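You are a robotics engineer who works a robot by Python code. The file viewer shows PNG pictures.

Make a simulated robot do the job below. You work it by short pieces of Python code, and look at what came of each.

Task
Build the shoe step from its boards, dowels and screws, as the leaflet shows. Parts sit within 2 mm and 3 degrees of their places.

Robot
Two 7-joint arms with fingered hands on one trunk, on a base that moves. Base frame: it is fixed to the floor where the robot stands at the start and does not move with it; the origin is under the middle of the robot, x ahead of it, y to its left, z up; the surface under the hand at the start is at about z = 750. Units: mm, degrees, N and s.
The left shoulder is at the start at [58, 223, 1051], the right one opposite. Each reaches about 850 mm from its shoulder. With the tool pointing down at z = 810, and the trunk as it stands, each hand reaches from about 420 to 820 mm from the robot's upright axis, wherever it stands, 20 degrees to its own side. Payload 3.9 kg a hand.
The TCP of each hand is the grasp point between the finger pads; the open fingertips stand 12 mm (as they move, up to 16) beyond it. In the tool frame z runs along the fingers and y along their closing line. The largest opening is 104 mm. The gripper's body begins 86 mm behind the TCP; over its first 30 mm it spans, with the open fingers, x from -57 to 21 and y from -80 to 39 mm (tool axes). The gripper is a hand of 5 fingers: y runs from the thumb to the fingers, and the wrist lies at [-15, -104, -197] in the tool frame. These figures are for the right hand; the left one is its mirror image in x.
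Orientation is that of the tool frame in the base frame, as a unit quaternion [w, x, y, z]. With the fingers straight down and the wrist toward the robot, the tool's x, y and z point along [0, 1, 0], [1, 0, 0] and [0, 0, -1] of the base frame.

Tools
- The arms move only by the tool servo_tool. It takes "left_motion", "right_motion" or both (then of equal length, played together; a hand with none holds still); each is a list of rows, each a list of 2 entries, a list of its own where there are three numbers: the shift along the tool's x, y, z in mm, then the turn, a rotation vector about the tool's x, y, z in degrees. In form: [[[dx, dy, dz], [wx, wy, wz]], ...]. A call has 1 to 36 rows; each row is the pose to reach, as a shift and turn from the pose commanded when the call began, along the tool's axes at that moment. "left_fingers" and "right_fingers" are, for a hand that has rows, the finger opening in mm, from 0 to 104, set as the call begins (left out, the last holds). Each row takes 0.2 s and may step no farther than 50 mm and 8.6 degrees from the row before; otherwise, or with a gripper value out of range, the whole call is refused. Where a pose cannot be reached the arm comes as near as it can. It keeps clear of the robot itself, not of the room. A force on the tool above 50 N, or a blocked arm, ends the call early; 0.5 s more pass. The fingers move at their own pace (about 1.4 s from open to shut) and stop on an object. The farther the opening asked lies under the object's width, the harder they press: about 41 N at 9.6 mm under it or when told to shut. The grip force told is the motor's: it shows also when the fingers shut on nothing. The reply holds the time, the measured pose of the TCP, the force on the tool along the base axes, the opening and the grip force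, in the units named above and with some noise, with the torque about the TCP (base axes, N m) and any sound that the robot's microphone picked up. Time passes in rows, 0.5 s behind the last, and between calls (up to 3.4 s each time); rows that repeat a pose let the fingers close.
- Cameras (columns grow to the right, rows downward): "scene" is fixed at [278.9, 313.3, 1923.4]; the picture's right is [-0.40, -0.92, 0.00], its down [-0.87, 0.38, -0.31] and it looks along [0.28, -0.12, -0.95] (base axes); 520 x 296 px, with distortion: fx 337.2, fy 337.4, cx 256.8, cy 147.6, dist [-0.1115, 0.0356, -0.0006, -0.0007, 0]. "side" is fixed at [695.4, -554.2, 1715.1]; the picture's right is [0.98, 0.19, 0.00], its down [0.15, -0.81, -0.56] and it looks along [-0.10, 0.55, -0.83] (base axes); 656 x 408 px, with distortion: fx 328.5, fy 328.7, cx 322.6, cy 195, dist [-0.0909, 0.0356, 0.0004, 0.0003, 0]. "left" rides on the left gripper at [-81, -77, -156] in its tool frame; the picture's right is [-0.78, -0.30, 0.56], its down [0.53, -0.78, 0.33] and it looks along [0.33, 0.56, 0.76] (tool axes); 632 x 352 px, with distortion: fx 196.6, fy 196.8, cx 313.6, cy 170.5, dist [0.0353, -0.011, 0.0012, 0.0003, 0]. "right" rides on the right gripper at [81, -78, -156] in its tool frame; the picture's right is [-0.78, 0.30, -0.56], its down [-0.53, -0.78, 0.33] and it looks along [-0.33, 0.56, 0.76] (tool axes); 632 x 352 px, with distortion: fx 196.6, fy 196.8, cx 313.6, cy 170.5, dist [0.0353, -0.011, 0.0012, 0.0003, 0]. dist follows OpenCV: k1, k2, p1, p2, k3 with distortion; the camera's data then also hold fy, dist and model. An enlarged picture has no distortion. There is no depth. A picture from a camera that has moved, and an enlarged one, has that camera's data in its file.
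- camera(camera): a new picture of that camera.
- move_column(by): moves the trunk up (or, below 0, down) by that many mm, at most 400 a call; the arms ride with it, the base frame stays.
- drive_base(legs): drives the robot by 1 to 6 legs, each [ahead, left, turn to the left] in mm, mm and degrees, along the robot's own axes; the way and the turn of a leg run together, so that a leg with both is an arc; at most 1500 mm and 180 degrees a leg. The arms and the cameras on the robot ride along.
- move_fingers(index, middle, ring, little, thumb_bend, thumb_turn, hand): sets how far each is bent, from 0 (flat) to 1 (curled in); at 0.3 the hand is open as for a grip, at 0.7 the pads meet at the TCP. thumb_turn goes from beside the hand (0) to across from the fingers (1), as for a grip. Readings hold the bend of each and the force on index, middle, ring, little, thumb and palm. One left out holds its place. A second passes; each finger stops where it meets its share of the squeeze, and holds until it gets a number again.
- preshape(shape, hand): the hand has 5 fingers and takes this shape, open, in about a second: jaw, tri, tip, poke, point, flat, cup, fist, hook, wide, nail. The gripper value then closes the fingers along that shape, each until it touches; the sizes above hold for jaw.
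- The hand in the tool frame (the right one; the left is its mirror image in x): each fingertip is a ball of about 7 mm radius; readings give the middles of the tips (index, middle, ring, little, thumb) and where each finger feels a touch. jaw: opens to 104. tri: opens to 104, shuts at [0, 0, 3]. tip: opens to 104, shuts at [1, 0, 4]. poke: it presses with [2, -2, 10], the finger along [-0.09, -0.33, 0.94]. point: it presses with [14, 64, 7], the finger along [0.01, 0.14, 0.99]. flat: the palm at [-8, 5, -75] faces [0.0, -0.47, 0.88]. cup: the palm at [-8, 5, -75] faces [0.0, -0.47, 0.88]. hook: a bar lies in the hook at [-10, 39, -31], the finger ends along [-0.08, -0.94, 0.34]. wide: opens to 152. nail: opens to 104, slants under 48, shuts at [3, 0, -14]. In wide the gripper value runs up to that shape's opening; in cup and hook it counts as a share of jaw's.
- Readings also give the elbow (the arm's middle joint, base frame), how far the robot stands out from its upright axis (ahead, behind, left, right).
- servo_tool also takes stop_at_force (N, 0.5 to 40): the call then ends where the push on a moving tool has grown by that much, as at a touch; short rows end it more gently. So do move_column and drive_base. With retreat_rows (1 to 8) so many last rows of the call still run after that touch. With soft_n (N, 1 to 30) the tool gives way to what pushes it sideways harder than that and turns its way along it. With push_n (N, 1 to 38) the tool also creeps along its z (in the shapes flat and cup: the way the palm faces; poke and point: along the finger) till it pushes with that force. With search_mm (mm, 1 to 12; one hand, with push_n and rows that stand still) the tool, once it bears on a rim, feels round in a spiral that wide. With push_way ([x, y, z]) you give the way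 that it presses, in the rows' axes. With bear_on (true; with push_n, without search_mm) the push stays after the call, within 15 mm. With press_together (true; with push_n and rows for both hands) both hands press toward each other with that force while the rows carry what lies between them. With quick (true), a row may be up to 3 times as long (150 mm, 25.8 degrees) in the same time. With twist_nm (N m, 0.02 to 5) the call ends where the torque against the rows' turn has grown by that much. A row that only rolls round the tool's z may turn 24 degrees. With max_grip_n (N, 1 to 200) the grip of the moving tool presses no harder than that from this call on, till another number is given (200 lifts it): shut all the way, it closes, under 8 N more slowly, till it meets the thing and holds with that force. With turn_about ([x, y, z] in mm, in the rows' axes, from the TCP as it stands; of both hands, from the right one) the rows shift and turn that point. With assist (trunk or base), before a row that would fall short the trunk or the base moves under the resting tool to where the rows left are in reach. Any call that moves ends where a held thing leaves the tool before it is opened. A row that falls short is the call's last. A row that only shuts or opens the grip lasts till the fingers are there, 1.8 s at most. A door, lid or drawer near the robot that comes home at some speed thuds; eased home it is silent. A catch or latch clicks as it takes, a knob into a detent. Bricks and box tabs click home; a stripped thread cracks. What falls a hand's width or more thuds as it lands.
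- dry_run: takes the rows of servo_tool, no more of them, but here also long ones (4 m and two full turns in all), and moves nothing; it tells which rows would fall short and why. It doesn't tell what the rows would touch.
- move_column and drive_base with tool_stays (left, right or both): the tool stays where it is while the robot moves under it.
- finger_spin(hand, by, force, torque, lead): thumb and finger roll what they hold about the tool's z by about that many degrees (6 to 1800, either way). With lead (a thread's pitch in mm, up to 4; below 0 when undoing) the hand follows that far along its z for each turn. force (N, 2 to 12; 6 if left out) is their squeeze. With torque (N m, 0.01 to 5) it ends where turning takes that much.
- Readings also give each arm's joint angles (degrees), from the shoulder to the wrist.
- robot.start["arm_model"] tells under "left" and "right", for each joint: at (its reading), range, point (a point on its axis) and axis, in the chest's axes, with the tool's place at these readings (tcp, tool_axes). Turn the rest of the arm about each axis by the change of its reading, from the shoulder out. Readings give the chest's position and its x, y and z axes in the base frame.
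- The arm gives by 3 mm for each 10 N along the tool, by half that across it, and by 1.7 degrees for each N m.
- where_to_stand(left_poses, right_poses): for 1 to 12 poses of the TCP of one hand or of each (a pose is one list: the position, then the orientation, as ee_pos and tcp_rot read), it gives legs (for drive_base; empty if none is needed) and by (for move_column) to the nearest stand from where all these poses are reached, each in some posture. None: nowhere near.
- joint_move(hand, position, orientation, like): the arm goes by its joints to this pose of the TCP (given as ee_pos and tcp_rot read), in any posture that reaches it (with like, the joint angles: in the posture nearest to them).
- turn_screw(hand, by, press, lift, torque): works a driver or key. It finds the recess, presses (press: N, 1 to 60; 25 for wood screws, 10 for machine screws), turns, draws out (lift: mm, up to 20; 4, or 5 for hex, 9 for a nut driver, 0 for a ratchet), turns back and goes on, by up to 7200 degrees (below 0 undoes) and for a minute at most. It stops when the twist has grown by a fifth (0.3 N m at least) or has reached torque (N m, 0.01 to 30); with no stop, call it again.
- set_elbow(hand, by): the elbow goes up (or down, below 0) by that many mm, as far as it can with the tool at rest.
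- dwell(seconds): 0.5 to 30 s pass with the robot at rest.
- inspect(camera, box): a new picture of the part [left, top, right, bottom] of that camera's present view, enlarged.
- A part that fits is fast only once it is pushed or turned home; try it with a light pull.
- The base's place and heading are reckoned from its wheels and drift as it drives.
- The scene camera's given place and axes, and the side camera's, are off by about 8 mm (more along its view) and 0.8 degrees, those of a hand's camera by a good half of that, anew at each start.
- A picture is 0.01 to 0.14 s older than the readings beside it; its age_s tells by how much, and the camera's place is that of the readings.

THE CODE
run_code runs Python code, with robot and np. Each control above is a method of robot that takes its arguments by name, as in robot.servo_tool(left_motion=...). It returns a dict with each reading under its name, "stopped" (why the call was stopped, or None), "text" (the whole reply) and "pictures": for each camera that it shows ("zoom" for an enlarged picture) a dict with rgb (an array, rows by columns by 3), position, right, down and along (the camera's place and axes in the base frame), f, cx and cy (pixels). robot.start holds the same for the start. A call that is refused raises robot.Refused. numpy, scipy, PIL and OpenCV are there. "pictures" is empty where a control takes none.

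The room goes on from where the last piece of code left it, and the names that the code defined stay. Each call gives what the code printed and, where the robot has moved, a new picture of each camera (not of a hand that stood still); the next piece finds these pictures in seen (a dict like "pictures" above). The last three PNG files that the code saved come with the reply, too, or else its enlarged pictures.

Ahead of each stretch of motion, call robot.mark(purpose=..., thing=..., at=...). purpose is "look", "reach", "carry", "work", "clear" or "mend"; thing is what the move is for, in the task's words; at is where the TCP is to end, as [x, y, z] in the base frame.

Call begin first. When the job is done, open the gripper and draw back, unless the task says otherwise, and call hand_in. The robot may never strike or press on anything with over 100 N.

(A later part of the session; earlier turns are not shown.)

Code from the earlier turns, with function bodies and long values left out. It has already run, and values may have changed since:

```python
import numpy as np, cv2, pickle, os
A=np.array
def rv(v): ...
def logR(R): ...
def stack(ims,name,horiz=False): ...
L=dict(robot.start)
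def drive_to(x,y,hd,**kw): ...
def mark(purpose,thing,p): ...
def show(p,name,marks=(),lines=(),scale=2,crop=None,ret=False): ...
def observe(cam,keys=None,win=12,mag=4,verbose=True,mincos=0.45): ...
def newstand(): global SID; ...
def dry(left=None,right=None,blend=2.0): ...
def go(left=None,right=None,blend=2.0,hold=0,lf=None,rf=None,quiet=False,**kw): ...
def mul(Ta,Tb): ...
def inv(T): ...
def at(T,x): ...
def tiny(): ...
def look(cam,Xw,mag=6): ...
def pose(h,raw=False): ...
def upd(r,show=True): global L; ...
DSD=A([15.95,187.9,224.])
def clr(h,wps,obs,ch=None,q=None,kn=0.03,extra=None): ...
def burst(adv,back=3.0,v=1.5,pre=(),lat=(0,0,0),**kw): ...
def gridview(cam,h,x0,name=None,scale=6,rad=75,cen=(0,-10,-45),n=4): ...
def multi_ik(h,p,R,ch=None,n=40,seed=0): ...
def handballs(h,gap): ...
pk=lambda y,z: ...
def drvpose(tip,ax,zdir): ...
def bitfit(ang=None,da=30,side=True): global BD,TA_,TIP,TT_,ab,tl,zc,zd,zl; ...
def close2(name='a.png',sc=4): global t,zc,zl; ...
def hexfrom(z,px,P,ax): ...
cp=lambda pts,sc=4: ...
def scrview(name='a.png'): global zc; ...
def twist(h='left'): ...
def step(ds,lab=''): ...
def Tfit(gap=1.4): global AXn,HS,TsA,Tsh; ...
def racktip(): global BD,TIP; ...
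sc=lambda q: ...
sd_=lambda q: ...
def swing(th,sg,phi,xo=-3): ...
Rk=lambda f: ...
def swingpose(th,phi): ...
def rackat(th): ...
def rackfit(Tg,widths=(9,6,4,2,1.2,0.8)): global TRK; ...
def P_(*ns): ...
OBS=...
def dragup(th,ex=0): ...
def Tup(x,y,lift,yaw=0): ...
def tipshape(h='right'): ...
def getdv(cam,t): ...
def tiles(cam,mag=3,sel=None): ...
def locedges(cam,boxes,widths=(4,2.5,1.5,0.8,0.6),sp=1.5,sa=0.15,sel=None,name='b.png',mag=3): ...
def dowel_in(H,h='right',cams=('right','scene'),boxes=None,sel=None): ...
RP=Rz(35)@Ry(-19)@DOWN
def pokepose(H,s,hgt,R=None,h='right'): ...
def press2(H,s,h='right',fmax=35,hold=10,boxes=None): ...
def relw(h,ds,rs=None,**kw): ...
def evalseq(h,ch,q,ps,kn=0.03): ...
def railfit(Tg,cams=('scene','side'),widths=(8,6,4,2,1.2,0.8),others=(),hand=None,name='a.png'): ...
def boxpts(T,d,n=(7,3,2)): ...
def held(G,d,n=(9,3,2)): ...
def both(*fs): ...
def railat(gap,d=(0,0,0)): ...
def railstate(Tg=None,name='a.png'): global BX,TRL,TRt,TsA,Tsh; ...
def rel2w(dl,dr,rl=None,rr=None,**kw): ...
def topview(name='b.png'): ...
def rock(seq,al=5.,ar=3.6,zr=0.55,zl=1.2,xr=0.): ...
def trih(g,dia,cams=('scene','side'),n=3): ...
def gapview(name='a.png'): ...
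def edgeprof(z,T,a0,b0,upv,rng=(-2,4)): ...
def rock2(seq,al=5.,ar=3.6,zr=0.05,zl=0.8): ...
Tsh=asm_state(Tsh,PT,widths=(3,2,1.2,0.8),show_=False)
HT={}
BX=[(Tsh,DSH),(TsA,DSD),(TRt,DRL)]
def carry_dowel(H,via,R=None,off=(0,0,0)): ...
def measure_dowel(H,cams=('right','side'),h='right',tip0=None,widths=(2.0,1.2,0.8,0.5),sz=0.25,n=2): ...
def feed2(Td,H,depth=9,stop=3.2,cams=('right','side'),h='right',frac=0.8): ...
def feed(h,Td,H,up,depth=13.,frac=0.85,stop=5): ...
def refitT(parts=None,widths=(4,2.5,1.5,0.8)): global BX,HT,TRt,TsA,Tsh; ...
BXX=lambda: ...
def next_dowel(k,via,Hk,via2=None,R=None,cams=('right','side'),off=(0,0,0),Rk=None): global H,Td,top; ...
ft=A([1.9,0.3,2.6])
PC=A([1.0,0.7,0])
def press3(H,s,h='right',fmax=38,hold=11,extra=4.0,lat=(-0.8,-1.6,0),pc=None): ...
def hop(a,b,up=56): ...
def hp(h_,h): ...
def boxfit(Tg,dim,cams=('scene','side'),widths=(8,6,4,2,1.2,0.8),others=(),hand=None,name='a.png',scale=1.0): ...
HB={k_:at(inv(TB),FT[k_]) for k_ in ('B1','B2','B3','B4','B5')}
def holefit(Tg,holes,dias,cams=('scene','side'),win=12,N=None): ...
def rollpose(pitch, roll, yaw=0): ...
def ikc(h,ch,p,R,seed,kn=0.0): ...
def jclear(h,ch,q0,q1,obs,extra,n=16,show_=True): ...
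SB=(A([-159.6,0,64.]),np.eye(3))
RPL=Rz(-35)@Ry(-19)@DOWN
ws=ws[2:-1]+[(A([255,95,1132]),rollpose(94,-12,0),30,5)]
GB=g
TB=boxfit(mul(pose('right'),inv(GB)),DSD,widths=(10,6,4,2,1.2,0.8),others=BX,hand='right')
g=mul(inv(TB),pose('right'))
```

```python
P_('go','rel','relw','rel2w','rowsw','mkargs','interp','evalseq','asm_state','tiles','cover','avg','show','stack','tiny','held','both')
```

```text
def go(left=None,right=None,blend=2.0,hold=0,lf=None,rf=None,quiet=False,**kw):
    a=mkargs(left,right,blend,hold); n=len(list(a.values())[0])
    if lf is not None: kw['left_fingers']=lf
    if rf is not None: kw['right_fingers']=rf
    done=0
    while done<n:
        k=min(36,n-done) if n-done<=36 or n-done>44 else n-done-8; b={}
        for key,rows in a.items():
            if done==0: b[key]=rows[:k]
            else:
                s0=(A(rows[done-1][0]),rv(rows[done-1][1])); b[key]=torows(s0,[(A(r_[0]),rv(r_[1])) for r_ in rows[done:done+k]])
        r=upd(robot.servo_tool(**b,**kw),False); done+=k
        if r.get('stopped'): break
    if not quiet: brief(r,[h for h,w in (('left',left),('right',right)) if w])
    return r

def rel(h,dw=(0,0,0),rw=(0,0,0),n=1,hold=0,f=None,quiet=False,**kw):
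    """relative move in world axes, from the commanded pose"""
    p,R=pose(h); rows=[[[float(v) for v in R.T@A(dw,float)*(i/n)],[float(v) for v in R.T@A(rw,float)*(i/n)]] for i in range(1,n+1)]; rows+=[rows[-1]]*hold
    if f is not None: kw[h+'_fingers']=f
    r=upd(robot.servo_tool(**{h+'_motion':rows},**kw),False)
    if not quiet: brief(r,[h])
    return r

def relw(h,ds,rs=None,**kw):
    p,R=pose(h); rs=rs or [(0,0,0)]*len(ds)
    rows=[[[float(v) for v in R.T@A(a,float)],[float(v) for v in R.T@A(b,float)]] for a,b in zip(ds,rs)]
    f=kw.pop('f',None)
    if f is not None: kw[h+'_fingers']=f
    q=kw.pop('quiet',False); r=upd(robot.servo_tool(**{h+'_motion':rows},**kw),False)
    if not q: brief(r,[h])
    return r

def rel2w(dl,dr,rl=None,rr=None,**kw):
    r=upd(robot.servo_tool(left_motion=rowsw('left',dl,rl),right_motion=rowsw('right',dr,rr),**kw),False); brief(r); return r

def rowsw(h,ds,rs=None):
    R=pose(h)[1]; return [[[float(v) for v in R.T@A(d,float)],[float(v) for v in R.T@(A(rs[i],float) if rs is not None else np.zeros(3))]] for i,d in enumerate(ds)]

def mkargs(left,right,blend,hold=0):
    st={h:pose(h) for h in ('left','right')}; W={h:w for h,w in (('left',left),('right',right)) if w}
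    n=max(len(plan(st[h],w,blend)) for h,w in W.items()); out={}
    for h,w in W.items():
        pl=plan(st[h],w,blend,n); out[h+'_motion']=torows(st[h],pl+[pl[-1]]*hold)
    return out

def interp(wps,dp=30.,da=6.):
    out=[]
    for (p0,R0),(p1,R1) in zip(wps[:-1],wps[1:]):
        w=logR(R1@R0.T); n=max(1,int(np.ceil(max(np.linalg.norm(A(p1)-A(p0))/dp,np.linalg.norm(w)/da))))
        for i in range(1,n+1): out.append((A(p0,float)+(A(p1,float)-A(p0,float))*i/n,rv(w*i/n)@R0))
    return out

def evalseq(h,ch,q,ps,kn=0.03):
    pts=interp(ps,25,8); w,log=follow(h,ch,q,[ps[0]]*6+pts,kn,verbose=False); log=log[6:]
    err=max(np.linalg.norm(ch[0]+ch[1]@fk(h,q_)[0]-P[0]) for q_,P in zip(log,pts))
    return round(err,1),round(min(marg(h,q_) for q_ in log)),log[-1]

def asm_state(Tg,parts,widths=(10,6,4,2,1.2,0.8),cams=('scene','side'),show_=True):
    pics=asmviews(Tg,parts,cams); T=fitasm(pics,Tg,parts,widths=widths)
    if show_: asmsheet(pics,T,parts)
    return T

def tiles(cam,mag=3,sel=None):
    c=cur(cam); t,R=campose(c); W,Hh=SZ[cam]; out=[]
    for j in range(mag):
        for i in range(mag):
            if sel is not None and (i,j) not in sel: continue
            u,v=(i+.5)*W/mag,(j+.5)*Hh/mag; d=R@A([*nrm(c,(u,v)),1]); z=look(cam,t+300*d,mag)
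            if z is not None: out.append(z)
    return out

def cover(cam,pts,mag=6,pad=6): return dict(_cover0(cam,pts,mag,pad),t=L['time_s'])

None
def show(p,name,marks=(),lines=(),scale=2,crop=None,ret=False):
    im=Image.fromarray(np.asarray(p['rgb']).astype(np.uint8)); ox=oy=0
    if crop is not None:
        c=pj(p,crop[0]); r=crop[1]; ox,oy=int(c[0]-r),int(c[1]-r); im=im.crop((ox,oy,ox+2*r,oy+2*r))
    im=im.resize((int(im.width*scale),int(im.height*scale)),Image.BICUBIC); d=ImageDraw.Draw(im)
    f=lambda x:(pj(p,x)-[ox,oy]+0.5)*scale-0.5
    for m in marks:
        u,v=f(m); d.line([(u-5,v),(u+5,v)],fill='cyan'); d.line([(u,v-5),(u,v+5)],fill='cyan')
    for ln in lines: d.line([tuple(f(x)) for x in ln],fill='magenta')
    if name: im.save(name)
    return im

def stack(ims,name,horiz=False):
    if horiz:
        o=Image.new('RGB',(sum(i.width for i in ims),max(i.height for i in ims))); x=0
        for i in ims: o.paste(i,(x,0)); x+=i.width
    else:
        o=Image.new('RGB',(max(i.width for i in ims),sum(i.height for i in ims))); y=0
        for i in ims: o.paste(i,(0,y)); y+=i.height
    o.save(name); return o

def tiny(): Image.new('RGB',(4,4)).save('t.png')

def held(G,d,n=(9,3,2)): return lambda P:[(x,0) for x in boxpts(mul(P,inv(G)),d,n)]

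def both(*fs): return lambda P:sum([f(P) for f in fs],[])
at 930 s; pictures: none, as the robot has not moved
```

```python
P_('pokepose','press3','hop','stick','rock2','tipshape','handballs','showarm','multi_ik','drive_to','newstand','observe','bundle','fitasm')
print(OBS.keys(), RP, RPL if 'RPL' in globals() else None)
```

```text
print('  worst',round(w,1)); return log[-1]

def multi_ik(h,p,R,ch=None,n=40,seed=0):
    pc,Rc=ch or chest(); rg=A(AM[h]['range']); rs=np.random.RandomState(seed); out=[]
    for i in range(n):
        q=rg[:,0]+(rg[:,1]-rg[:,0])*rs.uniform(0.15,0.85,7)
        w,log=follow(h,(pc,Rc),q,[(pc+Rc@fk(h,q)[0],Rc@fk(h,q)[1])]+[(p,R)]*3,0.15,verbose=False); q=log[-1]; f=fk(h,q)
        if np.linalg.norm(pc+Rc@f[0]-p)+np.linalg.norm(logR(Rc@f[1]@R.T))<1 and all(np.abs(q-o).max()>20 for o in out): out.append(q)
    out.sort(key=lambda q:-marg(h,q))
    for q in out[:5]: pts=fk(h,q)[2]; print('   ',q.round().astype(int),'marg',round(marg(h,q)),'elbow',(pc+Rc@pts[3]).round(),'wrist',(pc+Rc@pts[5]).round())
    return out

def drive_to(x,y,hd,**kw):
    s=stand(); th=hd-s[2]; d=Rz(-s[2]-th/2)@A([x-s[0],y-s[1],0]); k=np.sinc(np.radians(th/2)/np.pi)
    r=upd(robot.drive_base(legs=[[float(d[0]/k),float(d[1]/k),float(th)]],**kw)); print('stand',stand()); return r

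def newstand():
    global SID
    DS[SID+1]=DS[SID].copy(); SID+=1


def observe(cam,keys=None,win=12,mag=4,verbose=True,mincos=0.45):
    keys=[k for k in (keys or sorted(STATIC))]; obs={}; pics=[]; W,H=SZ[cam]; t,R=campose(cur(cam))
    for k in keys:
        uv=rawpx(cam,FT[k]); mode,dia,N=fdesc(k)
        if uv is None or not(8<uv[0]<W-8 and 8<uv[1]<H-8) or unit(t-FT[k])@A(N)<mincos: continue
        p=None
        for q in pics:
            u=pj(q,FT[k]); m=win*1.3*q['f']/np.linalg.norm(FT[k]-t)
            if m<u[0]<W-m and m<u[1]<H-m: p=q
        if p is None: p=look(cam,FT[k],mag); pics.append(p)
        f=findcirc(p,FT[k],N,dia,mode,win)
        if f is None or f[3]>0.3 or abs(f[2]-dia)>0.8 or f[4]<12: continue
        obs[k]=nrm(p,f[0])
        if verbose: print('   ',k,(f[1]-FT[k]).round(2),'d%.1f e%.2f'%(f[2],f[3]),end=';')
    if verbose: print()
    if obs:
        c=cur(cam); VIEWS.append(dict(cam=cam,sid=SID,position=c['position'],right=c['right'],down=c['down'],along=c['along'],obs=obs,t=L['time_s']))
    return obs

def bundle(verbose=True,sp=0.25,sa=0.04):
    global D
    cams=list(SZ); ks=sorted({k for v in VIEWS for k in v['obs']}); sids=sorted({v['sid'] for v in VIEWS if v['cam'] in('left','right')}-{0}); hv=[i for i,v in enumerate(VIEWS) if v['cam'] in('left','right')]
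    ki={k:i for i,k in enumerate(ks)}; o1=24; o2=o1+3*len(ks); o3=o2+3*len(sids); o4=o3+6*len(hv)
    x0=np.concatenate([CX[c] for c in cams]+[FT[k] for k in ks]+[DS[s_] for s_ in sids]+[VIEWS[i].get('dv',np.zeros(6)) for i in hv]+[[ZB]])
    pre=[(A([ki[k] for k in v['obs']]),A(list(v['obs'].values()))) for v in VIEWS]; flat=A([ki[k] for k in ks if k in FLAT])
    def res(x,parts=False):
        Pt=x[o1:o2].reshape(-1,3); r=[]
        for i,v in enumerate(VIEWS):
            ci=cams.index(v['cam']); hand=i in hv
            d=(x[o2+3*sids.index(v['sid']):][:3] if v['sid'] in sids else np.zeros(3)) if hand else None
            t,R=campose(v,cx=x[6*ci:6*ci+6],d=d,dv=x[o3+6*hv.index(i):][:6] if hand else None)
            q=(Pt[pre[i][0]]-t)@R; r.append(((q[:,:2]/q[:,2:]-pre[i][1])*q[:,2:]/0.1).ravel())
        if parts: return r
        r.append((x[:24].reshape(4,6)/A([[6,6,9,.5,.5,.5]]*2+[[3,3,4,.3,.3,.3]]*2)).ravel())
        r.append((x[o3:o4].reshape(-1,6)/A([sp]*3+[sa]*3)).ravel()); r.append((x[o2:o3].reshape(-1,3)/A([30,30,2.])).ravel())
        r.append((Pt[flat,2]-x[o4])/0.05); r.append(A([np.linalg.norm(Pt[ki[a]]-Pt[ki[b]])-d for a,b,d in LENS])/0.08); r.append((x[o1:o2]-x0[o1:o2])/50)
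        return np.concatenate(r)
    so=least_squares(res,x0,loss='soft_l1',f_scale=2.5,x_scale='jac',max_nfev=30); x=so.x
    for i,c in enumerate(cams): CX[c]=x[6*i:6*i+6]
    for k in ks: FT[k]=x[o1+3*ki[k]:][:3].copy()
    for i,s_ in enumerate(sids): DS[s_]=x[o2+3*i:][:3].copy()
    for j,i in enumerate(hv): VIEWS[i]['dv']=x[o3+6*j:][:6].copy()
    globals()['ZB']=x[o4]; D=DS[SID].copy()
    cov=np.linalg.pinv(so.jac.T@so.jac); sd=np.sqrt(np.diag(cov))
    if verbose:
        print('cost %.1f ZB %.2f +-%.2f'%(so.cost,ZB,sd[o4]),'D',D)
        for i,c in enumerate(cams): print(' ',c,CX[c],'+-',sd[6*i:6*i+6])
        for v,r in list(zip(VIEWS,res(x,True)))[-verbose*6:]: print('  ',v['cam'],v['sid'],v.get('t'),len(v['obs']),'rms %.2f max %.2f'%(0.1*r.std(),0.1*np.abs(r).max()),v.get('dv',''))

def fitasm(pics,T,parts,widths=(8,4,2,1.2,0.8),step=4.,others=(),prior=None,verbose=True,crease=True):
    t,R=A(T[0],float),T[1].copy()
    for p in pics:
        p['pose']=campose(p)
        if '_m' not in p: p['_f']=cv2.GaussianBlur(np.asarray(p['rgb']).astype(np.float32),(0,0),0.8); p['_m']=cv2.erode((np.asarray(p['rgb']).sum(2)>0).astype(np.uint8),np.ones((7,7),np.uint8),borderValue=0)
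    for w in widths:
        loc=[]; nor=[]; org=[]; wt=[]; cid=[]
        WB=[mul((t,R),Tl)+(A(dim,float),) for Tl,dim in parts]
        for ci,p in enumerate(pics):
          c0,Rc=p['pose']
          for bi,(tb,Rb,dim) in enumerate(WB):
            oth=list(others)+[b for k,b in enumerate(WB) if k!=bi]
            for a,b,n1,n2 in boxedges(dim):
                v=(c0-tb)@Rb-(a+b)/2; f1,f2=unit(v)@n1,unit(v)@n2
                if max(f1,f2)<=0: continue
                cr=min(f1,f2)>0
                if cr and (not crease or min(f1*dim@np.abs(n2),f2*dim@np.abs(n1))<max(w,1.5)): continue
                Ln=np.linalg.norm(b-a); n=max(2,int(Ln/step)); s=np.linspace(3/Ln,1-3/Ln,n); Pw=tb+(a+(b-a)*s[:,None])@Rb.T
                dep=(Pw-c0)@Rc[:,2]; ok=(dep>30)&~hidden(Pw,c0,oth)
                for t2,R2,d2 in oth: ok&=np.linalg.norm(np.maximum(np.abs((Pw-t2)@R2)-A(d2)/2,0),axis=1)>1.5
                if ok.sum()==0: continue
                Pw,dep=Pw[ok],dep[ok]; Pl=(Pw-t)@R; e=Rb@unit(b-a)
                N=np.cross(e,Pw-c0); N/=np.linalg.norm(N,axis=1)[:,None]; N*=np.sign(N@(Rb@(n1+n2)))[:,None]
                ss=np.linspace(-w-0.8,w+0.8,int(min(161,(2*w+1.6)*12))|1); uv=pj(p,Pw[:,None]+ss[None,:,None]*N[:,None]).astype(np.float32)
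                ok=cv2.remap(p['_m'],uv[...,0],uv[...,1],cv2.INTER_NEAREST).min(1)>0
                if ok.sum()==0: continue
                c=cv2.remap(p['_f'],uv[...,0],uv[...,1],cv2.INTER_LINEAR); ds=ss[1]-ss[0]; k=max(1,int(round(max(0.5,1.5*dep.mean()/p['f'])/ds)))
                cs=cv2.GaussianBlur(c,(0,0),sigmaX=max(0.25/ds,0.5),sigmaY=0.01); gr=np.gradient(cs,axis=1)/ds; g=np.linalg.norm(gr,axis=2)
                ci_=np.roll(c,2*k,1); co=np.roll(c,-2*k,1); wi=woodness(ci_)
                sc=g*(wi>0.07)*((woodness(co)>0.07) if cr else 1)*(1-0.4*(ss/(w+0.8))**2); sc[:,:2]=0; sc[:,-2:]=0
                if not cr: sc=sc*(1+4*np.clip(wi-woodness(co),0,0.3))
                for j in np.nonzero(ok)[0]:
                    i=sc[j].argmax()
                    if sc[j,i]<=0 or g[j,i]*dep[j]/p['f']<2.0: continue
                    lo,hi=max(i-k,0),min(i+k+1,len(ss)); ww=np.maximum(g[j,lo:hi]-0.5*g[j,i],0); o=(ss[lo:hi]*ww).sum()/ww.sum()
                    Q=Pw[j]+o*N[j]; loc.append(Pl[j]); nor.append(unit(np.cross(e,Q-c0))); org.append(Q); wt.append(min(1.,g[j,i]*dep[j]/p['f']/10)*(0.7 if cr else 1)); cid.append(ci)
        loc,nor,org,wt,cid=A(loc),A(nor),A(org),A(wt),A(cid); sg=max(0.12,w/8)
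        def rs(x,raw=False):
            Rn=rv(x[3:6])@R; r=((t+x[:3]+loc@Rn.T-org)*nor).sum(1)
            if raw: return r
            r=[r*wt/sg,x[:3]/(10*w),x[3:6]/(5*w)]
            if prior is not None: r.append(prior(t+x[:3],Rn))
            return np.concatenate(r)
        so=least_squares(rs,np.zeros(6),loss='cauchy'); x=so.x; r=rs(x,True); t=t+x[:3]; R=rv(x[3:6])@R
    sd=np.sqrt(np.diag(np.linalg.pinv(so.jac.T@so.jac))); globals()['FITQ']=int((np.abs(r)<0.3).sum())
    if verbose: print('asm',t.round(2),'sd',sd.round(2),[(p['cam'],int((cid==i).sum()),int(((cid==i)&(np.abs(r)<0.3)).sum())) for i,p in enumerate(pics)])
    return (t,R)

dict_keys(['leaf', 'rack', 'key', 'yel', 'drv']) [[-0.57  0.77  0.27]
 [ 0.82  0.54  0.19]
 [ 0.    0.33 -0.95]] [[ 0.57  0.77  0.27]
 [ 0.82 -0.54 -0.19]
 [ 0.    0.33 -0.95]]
at 930 s; pictures: none, as the robot has not moved
```

```python
P_('pokepose','press3','hop','stick','rock2','plan','handballs')
refitT()
GB=g
TB=boxfit(mul(pose('right'),inv(GB)),DSD,others=BX,hand='right')
TBt=mul(Tsh,SB); print(TB[0],logR(TBt[1]@TB[1].T),TBt[0])
```

```text
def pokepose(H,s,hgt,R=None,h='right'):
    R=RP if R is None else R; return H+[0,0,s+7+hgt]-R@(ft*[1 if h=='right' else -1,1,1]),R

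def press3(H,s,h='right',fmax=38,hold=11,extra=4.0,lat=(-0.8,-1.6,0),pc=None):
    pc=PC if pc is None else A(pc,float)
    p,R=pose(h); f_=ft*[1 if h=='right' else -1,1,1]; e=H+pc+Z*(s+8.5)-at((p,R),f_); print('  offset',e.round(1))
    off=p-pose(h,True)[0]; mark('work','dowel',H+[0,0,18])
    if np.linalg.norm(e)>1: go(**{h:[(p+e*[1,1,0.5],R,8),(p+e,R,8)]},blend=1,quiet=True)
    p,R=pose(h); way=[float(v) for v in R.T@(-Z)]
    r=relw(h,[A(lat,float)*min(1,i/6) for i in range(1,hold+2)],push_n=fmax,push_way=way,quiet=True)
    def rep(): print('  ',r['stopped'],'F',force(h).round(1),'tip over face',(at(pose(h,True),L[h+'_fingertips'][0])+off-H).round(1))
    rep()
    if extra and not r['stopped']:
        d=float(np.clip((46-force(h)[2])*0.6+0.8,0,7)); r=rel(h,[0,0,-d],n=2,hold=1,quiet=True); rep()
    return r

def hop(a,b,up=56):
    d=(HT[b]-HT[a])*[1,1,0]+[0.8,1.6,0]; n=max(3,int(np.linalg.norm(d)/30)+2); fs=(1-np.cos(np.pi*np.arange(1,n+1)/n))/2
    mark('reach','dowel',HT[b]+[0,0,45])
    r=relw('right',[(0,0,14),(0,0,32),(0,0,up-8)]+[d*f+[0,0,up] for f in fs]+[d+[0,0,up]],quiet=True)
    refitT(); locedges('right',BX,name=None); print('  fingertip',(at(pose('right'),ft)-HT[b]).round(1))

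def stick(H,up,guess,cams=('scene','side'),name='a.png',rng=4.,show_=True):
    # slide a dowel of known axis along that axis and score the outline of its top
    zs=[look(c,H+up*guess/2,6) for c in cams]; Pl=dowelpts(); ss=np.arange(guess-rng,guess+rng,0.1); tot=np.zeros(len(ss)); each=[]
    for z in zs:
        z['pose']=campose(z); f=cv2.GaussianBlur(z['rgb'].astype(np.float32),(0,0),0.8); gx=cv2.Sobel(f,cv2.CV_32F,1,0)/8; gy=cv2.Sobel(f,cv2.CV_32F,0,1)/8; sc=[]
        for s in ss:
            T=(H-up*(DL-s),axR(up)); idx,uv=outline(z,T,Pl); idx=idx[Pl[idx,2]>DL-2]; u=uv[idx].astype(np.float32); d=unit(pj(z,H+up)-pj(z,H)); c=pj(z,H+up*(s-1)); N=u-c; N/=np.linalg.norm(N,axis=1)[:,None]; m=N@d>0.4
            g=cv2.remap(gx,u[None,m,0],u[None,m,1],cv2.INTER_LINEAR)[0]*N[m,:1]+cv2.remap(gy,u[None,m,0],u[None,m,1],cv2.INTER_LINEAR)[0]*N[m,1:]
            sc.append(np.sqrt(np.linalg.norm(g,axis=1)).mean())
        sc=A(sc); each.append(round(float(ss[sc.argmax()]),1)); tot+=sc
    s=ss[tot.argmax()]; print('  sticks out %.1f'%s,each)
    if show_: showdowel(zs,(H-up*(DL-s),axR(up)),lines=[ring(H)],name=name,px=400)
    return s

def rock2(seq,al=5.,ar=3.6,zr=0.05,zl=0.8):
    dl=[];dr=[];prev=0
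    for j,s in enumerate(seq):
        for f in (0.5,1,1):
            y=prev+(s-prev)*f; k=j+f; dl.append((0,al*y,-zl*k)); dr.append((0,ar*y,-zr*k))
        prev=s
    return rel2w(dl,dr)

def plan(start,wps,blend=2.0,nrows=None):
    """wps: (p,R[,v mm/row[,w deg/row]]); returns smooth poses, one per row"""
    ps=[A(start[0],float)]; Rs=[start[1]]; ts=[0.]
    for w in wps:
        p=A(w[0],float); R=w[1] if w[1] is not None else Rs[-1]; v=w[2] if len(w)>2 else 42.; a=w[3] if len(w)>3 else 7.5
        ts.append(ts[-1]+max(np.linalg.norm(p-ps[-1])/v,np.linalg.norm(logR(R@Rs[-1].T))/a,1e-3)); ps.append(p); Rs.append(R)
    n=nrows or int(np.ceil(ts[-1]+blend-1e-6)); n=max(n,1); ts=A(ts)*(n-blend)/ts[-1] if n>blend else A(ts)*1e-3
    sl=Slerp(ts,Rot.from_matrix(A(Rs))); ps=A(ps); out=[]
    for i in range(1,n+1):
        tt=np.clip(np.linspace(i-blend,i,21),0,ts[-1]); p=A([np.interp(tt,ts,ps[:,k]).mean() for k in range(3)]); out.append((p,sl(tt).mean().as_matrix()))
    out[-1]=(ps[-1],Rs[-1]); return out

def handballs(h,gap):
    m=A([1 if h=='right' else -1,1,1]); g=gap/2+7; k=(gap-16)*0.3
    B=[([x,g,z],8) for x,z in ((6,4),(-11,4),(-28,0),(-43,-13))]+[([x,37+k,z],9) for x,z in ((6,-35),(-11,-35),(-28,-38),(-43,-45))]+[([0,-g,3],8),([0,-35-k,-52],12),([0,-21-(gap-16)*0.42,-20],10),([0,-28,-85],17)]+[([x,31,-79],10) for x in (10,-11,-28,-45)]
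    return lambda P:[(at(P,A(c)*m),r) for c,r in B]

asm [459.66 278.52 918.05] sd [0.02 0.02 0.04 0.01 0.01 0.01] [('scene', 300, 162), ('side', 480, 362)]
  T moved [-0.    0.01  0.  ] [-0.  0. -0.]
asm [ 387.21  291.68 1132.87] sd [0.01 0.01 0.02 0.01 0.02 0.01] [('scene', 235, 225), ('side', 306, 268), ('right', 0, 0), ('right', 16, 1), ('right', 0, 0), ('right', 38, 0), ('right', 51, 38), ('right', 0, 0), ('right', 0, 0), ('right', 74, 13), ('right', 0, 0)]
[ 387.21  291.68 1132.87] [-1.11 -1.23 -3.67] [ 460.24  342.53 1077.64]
at 936 s; pictures: a.png
```

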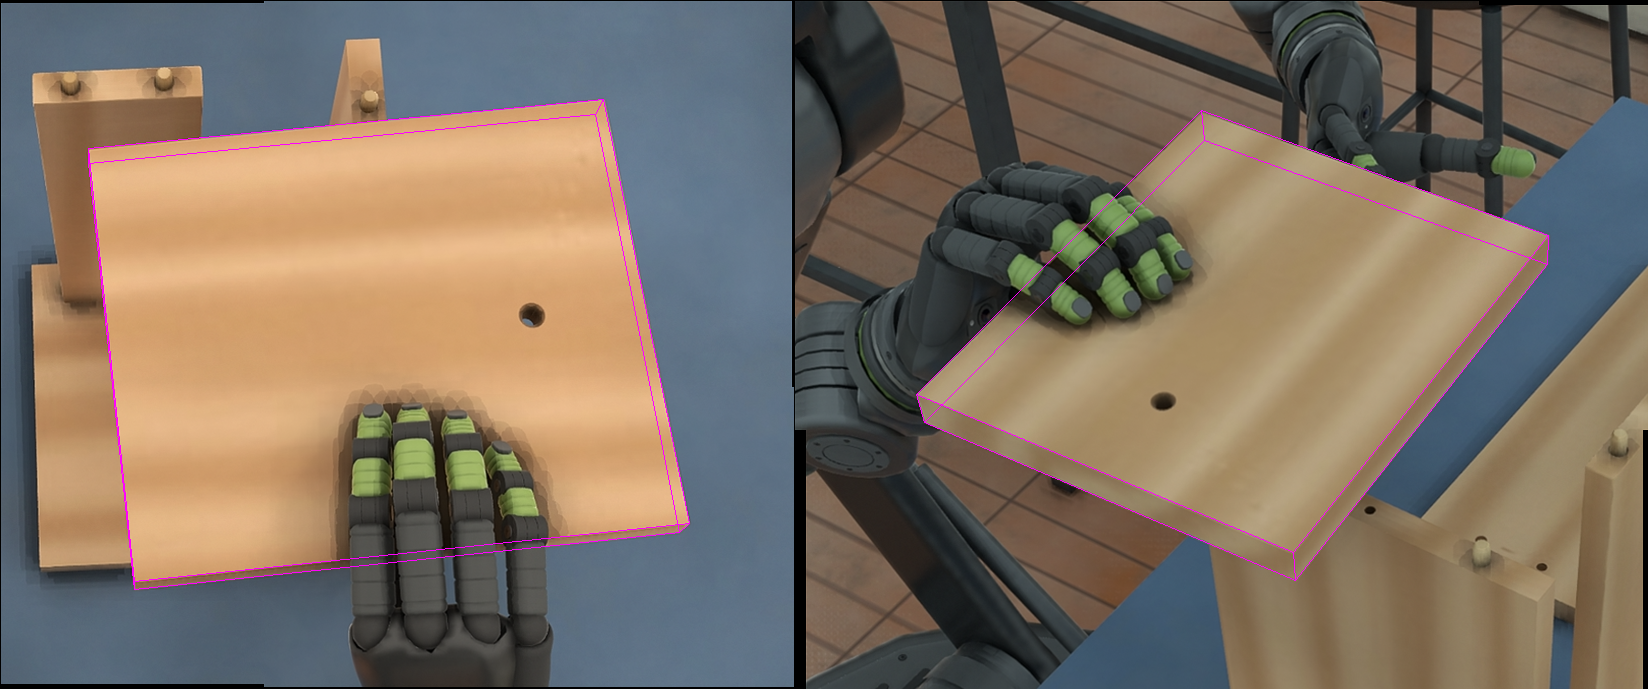

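```python
GB=mul(inv(TB),pose('right'))
Pt=mul((TBt[0]+[0,0,21],TBt[1]),GB)
print(Pt[0],mul(TBt,GB)[0])
p,R=pose('right')
mid=(Pt[0]+[-8,-5,20],Pt[1])
clr('right',[mid,Pt],{'sh':BX[0],'A':BX[1],'rl':BX[2]},extra=both(handballs('right',16),held(GB,DSD,(2,9,9))))
mark('carry','side B',mul(TBt,GB)[0])
go(right=[mid+(25,4),Pt+(10,3)],hold=1)
refitT()
TB=boxfit(mul(pose('right'),inv(GB)),DSD,others=BX)
TBt=mul(Tsh,SB); print((TB[0]-TBt[0]).round(2),logR(TB[1]@TBt[1].T).round(2))
```

```text
[ 416.71  343.33 1098.43] [ 416.71  343.33 1077.43]
  err 0.0 marg 23 {'sh': 15, 'A': 201, 'rl': 21} rail 501 end [ 10   3 -21 100  32  28 -50]
t=938.8 stopped=None | right joints allow a turn about the tool's z of: [30.0, -260.0] | stops so far: 1, the hardest at 52 N
  R [ 416.5  343.6 1096.2] z [ 0.99 -0.06  0.1 ] y [-0.08  0.23  0.97] F [-0.1  0.6 -5.4] M [ 0.03  0.2  -0.03] gap 5.9 grip 40.6 q [  9   2 -20 100  28  27 -48]
asm [459.66 278.52 917.98] sd [0.02 0.02 0.04 0.01 0.01 0.01] [('scene', 206, 152), ('side', 447, 337)]
  T moved [ 0.    0.   -0.07] [ 0.01 -0.   -0.  ]
asm [ 460.08  341.88 1097.15] sd [0.02 0.02 0.02 0.01 0.02 0.01] [('scene', 234, 148), ('side', 308, 287)]
[-0.16 -0.62 19.57] [-1.02  1.1   0.93]
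at 942 s; pictures: scene, right, side, a.png
```

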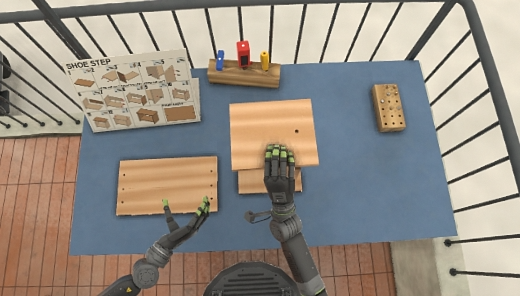

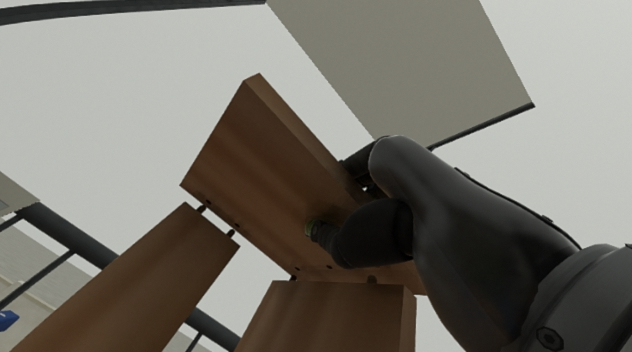

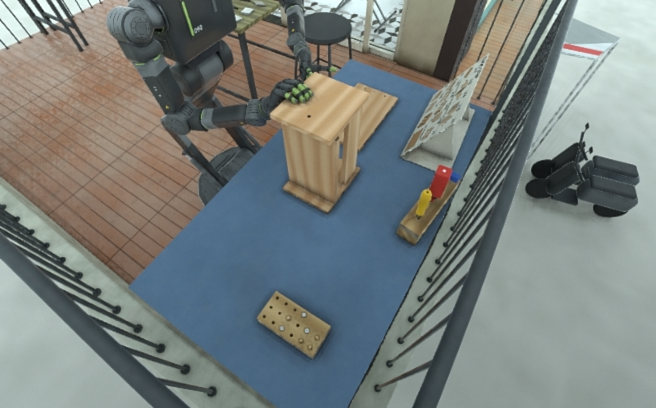

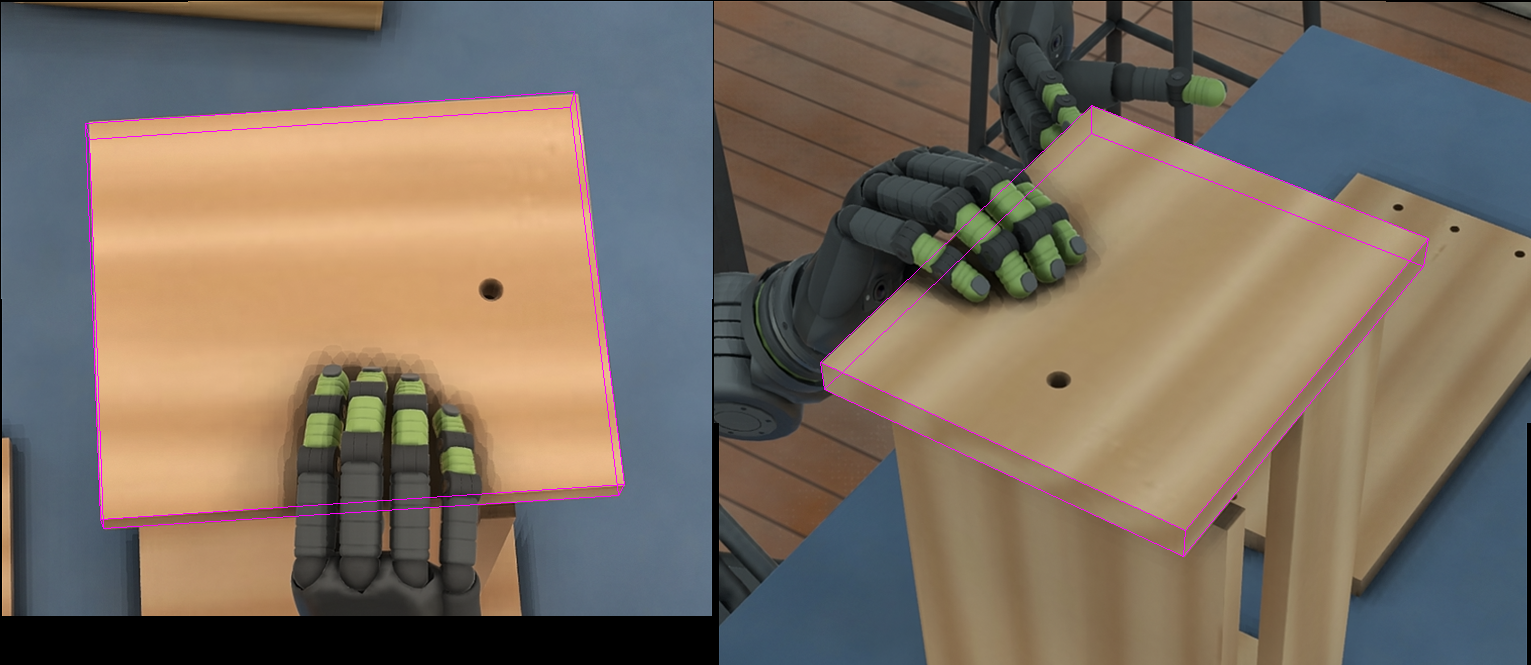

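```python
P_('railfit')
GB=mul(inv(TB),pose('right'))
locedges('right',BX+[(TB,DSD)],name=None)
hb={'Hb':'B1','Hf':'B3','R1':'B4','R2':'B5'}
for k,v in hb.items(): print(k,(at(TB,HB[v])-HT[k]).round(2))
ims=[]
for k in ('R1','R2','Hb','Hf'):
    z=look('right',HT[k]+[0,0,12],6)
    ims.append(show(z,None,marks=[HT[k]+[0,0,10.2],at(TB,HB[hb[k]])],scale=1.0))
stack([stack(ims[:2],'t.png',True),stack(ims[2:],'t.png',True)],'a.png'); tiny()
```

```text
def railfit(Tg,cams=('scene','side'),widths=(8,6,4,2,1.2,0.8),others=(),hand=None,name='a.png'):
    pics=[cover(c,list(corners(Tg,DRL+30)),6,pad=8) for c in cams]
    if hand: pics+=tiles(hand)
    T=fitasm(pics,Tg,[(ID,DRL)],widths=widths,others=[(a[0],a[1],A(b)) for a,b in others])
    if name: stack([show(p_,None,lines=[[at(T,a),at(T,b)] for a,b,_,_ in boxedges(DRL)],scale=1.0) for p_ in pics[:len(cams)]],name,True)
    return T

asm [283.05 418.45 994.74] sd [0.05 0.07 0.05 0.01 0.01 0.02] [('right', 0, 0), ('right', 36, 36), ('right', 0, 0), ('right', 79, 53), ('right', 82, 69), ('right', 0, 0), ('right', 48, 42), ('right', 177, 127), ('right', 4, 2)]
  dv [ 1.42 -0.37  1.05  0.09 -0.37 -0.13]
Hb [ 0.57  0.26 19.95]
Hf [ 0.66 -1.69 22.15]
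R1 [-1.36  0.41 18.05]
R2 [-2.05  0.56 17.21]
at 947 s; pictures: a.png
```

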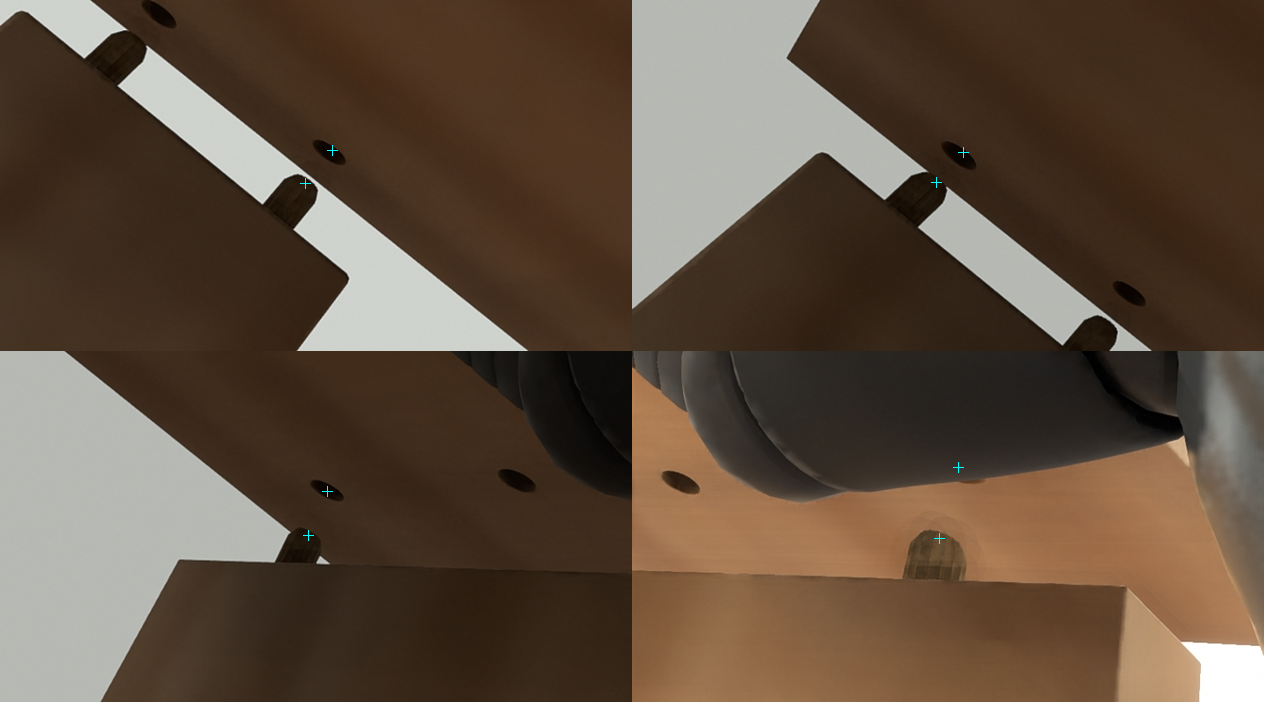

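```python
def errB(verbose=True):
    e={k:at(TB,HB[v])-HT[k] for k,v in hb.items()}
    if verbose: print('  B',(TB[0]-TBt[0]).round(2),logR(TB[1]@TBt[1].T).round(2),{k:v.round(1).tolist() for k,v in e.items()})
    return e
def measB(name=None,widths=(5,3,1.5,0.8),guess=None):
    global TB,TBt,GB
    refitT(); TB=boxfit(guess or mul(pose('right'),inv(GB)),DSD,others=BX,name=name,widths=widths); TBt=mul(Tsh,SB); GB=mul(inv(TB),pose('right')); return errB()
Pt=mul((TBt[0]+[0,0,14],TBt[1]),GB)
go(right=[Pt+(4,1)],blend=1,hold=1)
e=measB()
```

```text
t=950.5 stopped=None | right joints allow a turn about the tool's z of: [30.0, -260.0] | stops so far: 1, the hardest at 52 N
  R [ 414.4  344.9 1089.2] z [ 0.99 -0.08  0.12] y [-0.1   0.2   0.97] F [ 0.9  0.4 -4.3] M [ 0.03  0.18 -0.02] gap 6.1 grip 41.1 q [  9   2 -21  97  28  32 -47]
asm [459.67 278.51 917.97] sd [0.02 0.03 0.04 0.01 0.01 0.01] [('scene', 215, 160), ('side', 447, 332)]
  T moved [ 0.01 -0.01 -0.01] [0.01 0.   0.  ]
asm [ 460.24  343.4  1091.41] sd [0.02 0.03 0.03 0.01 0.02 0.01] [('scene', 226, 90), ('side', 308, 281)]
  B [-0.02  0.93 13.83] [ 1.   -0.63  0.08] {'Hb': [-0.0, 1.2, 13.7], 'Hf': [0.1, 1.0, 12.3], 'R1': [-0.5, 1.1, 15.7], 'R2': [-0.5, 1.3, 16.4]}
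at 954 s; pictures: scene, right, side, 3957_zoom.png, 3958_zoom.png, 3959_zoom.png
```

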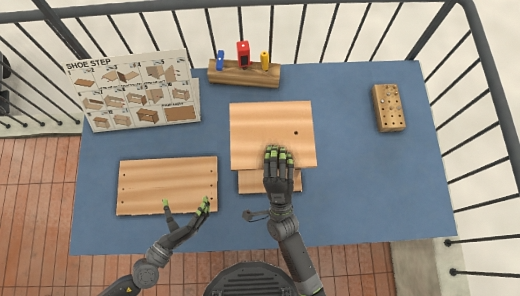

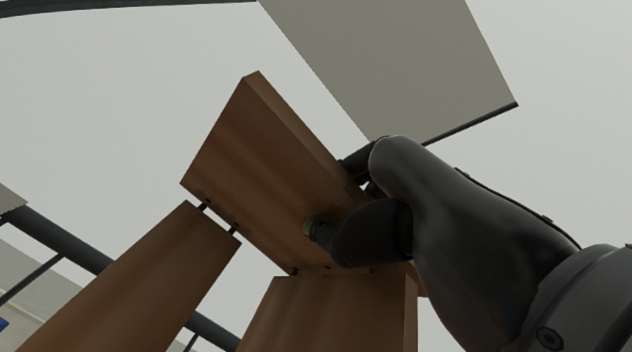

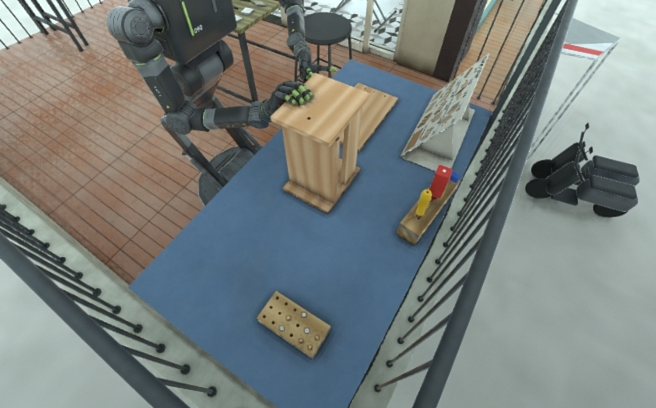

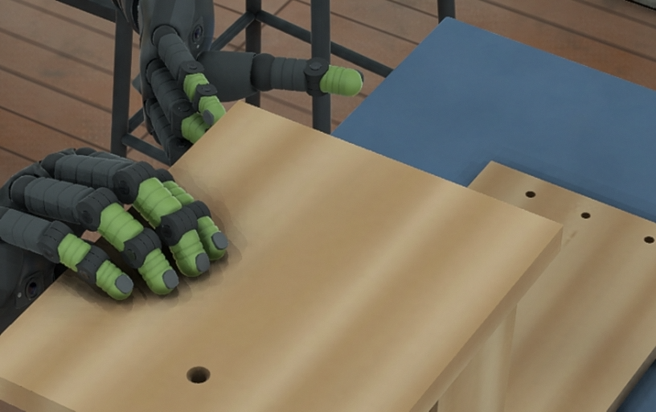

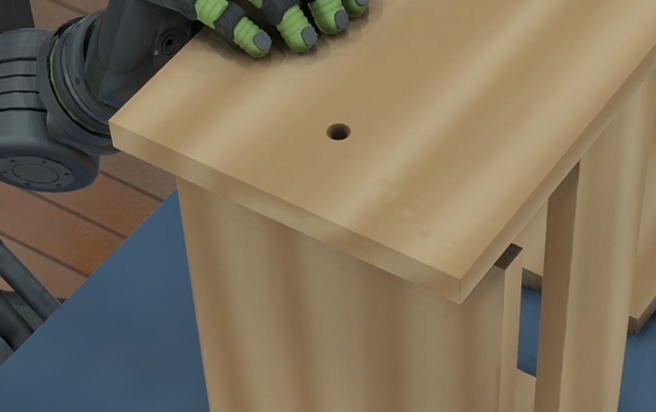

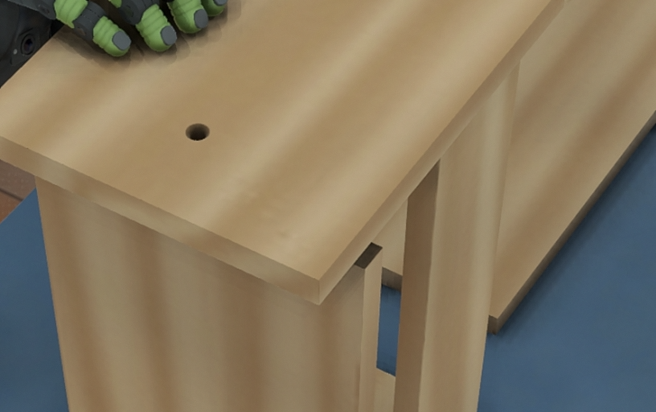

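```python
mark('work','side B',mul(TBt,GB)[0])
r=relw('right',[(0.1,-0.9,-0.7),(0.1,-0.9,-2),(0.1,-0.9,-4),(0.1,-0.9,-6),(0.1,-0.9,-8),(0.1,-0.9,-10),(0.1,-0.9,-12)],[(-0.6,0.4,0)]*7,stop_at_force=9)
e=measB(); tiny()
```

```text
t=956.0 stopped=stopped in row 7 (right hand): the force on the tool changed by as much as was asked; the commanded pose now lies on the row's line, as far along as the tool got | right joints allow a turn about the tool's z of: [30.0, -210.0] | stops so far: 1, the hardest at 52 N | stopped in row 7 (right hand): the force on the tool changed by as much as was asked; the commanded pose now lies on the row's line, as far along as the tool got
  R [ 416.3  343.8 1082.8] z [ 0.99 -0.08  0.12] y [-0.1   0.22  0.97] F [-0.5 -1.5 -0.2] M [-0.05  0.12  0.01] gap 6.2 grip 41.1 q [  9   2 -21  96  27  32 -46]
asm [459.75 278.5  917.95] sd [0.03 0.04 0.05 0.02 0.01 0.01] [('scene', 208, 167), ('side', 439, 345)]
  T moved [ 0.08 -0.01 -0.01] [ 0.03  0.03 -0.04]
asm [ 460.09  342.75 1084.44] sd [0.01 0.01 0.02 0.01 0.01 0.01] [('scene', 231, 227), ('side', 309, 281)]
  B [-0.38  0.36  6.84] [-0.13 -0.87  0.  ] {'Hb': [-0.4, 0.4, 8.3], 'Hf': [-0.3, 0.4, 6.3], 'R1': [-0.8, 0.3, 8.4], 'R2': [-0.8, 0.5, 8.3]}
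at 959 s; pictures: scene, right, side
```

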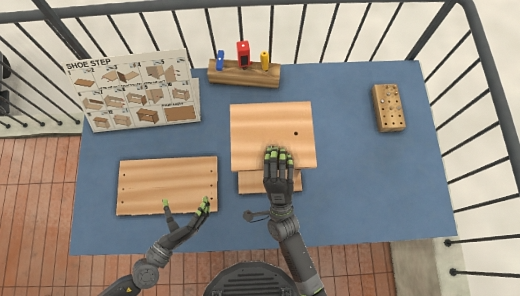

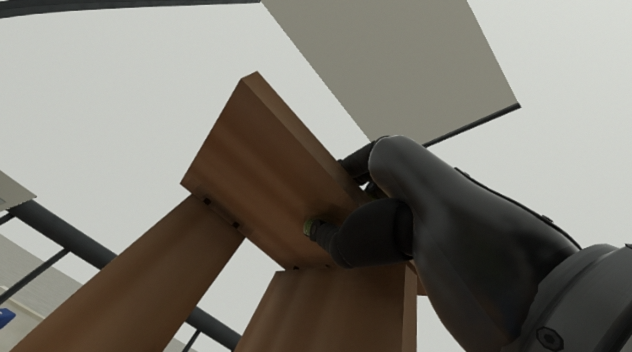

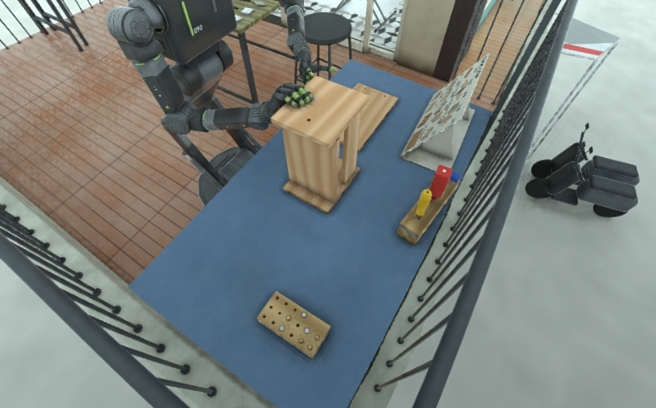

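```python
def topz(xy):
    n=-TB[1][:,0]; p0=at(TB,[-7.98,0,0]); return A([xy[0],xy[1],p0[2]-((xy[0]-p0[0])*n[0]+(xy[1]-p0[1])*n[1])/n[2]])
Q=topz((538,342)); print(Q,ft,PC)
pl,Rl=pose('left'); Pe=pokepose(Q,0,10,RPL,'left')
def slerpR(R0,R1,f): return rv(logR(R1@R0.T)*f)@R0
print(np.linalg.norm(logR(RPL@Rl.T)))
wl=[(A([400,580,1130]),slerpR(Rl,RPL,0.5)),(A([500,440,1165]),slerpR(Rl,RPL,0.92)),(Pe[0]+[0,4,28],RPL),Pe+(14,)]
q=clr('left',wl,{'B':(TB,DSD),'leaf':OBS['leaf'],'rl':BX[2]},extra=handballs('left',30))
dry(left=wl)
```

```text
[ 538.    342.   1093.57] [1.9 0.3 2.6] [1.  0.7 0. ]
96.4328793223299
  err 0.0 marg 14 {'B': 2, 'leaf': 330, 'rl': 26} rail 412 end [ 81   3 -64  58  52 -52  18]
rows 19 every row is in reach
left fingertips at the last pose, as now bent (base frame): [[651.0, 77.0, 1129.0], [666.0, 85.0, 1128.0], [679.0, 95.0, 1132.0], [688.0, 111.0, 1149.0], [595.0, 173.0, 1093.0]]
at 962 s; pictures: scene, side
```

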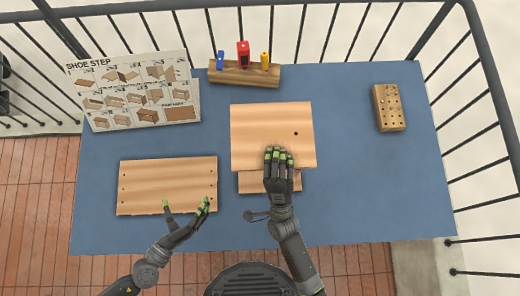

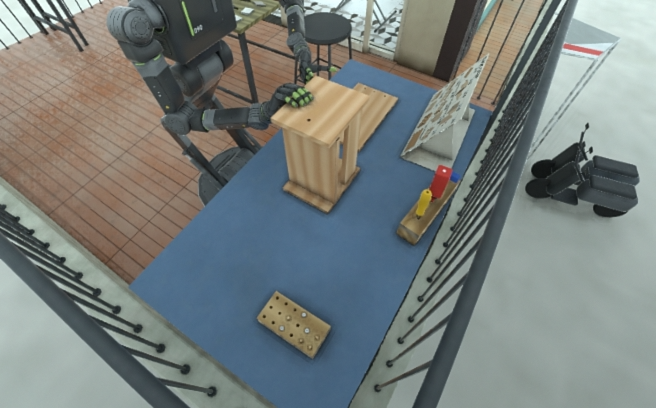

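```python
mark('reach','side B',Pe[0])
r=upd(robot.preshape(shape='poke',hand='left'),False)
go(left=wl)
print(np.round(L['left_fingertips'],1))
e=measB(guess=TB); tiny()
print((at(pose('left'),L['left_fingertips'][0])-Q).round(1))
```

```text
t=967.8 stopped=None | left joints allow a turn about the tool's z of: [40.0, -80.0] | stops so far: 1, the hardest at 52 N
  L [ 537.5  342.1 1111.6] z [ 0.26 -0.18 -0.95] y [ 0.78 -0.54  0.32] F [-0.7  0.1  0.3] M [-0.02 -0.03  0.01] gap 0.0 grip 0.0 q [ 81   2 -62  58  51 -53  18]
[[ -3.2   0.8   2.4]
 [  8.3  -3.4 -46.8]
 [ 25.1  -7.5 -55. ]
 [ 36.6  -8.7 -61.7]
 [ -6.   -3.5 -40.1]]
asm [459.69 278.6  917.93] sd [0.02 0.03 0.04 0.01 0.01 0.01] [('scene', 215, 160), ('side', 440, 335)]
  T moved [-0.07  0.1  -0.02] [-0.03 -0.02  0.  ]
asm [ 460.12  342.69 1084.35] sd [0.01 0.02 0.03 0.02 0.02 0.01] [('scene', 174, 170), ('side', 269, 249)]
  B [-0.22  0.11  6.81] [-0.1  -0.82  0.01] {'Hb': [-0.3, 0.1, 8.2], 'Hf': [-0.2, 0.1, 6.3], 'R1': [-0.6, 0.0, 8.4], 'R2': [-0.6, 0.2, 8.2]}
[-1.1 -3.3 16. ]
at 968 s; pictures: scene, left, side
```

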